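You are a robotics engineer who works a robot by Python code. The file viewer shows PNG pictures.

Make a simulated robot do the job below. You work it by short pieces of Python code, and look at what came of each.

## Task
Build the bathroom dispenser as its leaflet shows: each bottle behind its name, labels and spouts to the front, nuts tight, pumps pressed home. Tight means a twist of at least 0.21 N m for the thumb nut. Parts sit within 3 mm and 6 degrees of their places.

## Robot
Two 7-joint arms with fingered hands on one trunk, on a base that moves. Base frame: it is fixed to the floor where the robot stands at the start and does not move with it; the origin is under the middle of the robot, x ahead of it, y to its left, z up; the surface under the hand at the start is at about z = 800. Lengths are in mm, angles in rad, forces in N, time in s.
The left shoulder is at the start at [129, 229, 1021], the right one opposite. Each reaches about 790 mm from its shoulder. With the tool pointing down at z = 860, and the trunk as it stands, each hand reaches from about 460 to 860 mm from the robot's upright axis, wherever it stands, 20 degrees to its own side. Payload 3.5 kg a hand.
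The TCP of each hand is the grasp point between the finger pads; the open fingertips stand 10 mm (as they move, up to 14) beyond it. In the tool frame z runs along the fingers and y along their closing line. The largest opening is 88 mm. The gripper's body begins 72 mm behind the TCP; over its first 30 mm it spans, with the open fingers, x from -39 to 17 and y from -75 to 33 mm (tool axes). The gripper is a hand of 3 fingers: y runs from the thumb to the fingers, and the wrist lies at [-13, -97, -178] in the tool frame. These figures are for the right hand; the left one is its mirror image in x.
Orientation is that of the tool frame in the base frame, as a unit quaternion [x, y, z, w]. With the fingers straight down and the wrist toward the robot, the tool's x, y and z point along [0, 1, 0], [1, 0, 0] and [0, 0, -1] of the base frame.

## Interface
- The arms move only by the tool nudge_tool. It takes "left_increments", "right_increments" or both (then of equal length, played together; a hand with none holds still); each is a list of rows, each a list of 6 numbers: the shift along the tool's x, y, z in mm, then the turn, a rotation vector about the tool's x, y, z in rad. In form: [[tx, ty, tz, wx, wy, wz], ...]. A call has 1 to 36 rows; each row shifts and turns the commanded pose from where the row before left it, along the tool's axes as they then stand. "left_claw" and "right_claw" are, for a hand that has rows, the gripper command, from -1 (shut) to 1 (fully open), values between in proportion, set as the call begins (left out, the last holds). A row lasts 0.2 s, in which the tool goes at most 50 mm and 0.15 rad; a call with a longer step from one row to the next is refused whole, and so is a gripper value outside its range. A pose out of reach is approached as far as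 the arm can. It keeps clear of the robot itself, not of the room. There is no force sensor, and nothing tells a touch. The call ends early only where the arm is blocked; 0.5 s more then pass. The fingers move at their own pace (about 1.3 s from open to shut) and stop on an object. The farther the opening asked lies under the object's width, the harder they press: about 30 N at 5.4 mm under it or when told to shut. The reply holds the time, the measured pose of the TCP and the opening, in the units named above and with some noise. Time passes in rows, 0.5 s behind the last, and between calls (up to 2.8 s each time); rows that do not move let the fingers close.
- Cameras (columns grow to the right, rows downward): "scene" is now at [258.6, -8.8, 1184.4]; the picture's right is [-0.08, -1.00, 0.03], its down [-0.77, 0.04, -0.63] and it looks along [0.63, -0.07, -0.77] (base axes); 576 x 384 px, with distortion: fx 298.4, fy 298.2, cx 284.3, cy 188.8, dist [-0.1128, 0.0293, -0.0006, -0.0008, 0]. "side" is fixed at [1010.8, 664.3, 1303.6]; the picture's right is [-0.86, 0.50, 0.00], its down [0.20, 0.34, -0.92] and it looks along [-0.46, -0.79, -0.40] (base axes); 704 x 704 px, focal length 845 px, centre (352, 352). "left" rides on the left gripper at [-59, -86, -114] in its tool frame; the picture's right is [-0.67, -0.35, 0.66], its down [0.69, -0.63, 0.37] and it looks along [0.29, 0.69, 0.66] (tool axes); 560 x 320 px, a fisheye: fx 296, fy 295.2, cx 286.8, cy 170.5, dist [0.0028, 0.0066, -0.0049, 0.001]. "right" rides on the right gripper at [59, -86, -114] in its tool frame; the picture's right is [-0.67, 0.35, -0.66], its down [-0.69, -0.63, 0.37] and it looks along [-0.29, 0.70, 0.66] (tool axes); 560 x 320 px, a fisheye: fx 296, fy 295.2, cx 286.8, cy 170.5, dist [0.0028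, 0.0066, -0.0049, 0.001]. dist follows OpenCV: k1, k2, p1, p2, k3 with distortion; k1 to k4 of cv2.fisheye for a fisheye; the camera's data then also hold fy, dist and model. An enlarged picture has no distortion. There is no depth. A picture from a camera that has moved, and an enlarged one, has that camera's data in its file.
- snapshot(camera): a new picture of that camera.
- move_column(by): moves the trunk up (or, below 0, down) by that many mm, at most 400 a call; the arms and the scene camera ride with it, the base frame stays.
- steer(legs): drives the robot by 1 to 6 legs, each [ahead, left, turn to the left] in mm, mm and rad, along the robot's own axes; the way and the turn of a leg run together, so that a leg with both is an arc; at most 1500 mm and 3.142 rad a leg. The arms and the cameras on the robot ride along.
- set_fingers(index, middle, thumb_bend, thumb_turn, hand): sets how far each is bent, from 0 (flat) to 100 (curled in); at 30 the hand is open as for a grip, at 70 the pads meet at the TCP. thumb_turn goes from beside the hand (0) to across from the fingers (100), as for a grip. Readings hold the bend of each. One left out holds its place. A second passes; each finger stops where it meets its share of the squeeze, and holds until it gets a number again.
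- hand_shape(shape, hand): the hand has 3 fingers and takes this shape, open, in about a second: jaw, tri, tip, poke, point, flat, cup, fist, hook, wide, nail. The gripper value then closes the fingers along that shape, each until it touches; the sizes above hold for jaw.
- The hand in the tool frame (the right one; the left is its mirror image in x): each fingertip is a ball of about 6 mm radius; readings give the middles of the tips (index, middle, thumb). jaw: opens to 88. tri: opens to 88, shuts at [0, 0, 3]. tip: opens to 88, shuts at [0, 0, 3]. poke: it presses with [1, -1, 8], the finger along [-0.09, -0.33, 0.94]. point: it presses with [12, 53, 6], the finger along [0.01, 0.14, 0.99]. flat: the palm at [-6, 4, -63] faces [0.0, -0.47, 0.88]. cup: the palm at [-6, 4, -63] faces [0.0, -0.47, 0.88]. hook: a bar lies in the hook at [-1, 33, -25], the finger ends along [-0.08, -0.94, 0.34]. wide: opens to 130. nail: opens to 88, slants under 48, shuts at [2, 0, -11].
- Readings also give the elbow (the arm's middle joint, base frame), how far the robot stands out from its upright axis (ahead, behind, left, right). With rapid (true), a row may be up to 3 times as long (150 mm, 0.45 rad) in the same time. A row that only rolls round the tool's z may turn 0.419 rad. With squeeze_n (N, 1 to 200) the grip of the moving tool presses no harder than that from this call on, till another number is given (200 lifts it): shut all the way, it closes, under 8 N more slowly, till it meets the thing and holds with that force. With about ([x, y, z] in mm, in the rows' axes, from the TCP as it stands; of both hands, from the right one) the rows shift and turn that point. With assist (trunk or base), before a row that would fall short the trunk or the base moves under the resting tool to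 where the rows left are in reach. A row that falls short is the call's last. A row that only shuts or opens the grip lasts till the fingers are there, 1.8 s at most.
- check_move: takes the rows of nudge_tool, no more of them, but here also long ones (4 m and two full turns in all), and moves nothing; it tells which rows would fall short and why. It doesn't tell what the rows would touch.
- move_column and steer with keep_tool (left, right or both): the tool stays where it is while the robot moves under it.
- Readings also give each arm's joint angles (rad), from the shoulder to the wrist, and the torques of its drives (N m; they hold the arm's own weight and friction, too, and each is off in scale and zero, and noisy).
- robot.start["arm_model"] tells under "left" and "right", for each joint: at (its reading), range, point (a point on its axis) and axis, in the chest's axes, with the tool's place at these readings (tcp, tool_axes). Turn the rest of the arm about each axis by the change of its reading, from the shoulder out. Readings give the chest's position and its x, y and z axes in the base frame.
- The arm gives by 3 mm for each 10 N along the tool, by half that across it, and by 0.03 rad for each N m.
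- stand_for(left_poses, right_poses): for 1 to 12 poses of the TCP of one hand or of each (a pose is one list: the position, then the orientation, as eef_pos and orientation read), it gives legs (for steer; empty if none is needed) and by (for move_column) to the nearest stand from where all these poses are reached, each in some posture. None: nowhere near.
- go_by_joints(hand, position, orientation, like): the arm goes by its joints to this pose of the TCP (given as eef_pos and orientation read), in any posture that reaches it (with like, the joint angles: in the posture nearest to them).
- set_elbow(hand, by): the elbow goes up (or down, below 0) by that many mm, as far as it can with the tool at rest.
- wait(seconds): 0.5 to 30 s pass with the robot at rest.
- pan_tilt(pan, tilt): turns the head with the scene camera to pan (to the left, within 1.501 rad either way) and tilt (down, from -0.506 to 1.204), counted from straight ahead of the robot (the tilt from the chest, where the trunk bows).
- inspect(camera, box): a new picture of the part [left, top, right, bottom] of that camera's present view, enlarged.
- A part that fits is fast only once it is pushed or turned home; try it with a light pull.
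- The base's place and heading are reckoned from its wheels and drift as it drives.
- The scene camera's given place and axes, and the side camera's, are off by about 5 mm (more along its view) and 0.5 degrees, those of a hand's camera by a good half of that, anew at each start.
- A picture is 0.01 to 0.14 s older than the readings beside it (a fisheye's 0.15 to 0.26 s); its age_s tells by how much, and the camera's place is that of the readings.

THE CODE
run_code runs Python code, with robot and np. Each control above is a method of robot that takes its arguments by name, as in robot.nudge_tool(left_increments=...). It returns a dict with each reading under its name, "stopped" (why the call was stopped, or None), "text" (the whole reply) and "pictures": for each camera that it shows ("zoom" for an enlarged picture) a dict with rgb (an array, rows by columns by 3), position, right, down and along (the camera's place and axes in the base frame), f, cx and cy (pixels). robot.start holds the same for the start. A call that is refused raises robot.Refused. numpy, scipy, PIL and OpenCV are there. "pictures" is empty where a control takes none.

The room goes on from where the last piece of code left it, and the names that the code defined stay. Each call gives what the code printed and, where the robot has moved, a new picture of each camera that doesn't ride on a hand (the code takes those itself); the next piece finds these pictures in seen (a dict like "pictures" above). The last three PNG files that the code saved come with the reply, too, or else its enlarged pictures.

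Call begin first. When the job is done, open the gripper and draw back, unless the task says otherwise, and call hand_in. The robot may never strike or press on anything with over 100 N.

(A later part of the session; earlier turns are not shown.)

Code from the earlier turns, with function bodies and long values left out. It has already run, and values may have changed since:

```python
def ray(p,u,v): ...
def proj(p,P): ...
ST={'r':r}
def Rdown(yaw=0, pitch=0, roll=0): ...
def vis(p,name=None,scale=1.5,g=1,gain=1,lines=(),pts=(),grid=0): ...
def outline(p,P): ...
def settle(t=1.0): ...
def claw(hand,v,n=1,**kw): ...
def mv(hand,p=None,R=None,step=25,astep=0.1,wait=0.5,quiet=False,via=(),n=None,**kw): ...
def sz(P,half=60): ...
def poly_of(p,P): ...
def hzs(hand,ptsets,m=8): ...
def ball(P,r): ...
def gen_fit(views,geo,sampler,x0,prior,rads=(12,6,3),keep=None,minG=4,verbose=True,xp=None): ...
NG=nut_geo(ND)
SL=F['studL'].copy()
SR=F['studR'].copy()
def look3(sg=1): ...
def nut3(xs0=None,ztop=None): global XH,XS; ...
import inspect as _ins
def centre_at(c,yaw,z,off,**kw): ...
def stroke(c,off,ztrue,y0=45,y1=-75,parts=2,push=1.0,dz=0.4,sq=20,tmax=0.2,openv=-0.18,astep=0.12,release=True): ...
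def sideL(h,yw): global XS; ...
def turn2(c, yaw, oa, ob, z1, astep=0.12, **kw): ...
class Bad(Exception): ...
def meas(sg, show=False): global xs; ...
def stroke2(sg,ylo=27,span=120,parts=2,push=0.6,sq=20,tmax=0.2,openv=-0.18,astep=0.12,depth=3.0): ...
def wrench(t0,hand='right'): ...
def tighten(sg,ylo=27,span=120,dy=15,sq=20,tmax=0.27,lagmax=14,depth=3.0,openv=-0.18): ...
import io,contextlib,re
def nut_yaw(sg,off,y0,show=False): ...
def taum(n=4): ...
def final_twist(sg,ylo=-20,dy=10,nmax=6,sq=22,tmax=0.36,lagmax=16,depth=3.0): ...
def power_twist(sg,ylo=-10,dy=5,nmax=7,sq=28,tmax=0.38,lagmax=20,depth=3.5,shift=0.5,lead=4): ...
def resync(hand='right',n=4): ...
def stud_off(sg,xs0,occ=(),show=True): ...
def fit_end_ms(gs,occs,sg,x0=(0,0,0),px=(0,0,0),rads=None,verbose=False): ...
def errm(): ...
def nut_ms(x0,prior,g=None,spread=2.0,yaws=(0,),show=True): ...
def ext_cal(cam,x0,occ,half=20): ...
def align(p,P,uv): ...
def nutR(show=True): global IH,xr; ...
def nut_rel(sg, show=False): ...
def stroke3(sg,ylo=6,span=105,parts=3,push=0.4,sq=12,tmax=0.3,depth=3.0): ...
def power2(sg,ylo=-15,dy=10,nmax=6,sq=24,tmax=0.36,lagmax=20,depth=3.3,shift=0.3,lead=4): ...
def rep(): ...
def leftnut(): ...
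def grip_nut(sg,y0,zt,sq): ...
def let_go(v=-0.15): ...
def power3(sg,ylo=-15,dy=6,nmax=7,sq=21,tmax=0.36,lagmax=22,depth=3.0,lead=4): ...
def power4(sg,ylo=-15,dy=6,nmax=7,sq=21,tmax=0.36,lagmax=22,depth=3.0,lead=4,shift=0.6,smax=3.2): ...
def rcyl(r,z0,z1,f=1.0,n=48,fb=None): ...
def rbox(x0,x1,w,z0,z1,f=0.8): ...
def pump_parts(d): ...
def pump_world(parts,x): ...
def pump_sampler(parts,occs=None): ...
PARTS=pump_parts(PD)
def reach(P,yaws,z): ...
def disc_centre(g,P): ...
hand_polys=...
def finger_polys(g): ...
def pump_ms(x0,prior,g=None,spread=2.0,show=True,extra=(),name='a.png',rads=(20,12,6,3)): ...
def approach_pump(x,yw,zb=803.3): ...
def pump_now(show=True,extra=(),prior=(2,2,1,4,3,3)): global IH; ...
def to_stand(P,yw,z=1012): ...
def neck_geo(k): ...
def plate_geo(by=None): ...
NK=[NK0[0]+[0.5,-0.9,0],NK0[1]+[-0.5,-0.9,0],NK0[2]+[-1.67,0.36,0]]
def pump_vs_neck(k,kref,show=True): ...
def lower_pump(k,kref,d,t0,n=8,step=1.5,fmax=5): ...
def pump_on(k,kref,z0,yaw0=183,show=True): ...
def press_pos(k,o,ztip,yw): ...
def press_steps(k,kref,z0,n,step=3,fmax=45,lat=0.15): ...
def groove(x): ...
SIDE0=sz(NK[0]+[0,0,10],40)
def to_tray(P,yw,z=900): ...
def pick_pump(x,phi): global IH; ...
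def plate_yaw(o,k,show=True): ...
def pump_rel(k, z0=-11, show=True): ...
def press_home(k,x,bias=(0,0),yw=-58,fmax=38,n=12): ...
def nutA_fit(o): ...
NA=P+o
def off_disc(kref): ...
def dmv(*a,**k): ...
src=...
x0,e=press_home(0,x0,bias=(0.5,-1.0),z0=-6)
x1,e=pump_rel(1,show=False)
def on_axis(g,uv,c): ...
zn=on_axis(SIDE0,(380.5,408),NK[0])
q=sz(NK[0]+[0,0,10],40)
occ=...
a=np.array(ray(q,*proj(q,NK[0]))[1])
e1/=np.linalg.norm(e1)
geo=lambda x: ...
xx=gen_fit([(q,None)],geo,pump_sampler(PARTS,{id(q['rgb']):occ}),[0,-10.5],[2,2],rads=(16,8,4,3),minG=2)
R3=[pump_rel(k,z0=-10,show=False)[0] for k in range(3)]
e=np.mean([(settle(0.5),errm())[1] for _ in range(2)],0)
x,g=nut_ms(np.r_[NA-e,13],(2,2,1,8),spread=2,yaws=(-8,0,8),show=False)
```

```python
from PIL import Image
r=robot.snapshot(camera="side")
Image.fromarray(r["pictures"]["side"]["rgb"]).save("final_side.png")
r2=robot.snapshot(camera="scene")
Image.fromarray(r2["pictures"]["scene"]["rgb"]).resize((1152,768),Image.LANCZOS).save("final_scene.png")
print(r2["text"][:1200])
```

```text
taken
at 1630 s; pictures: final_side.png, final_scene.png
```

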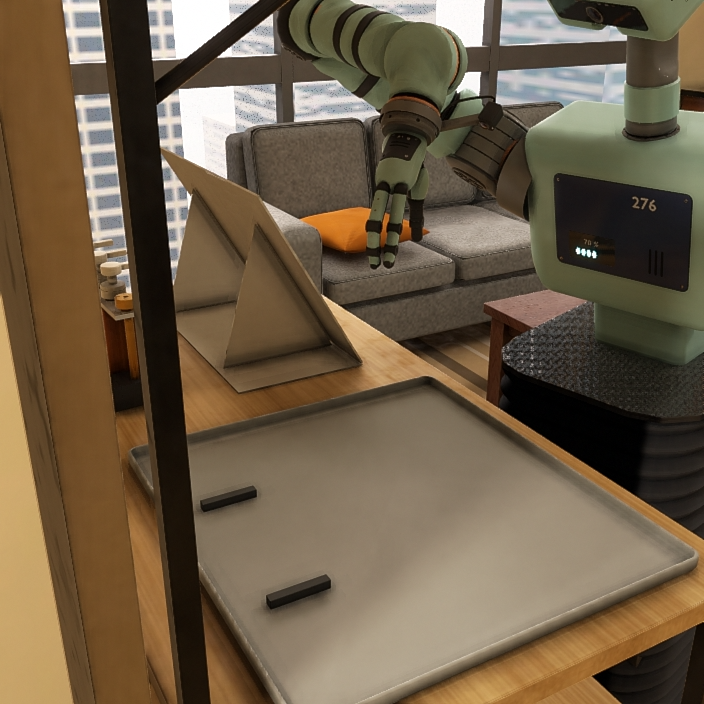

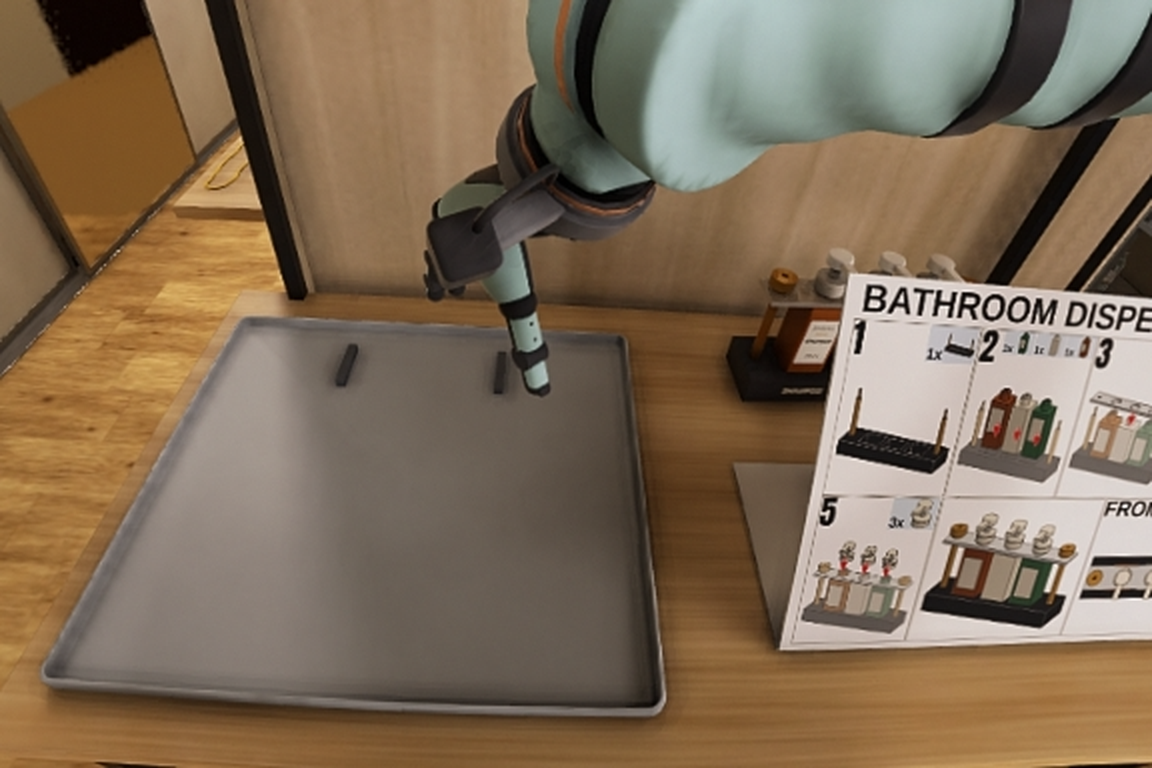

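Request:
hand_in()

```text
Handed in.
```

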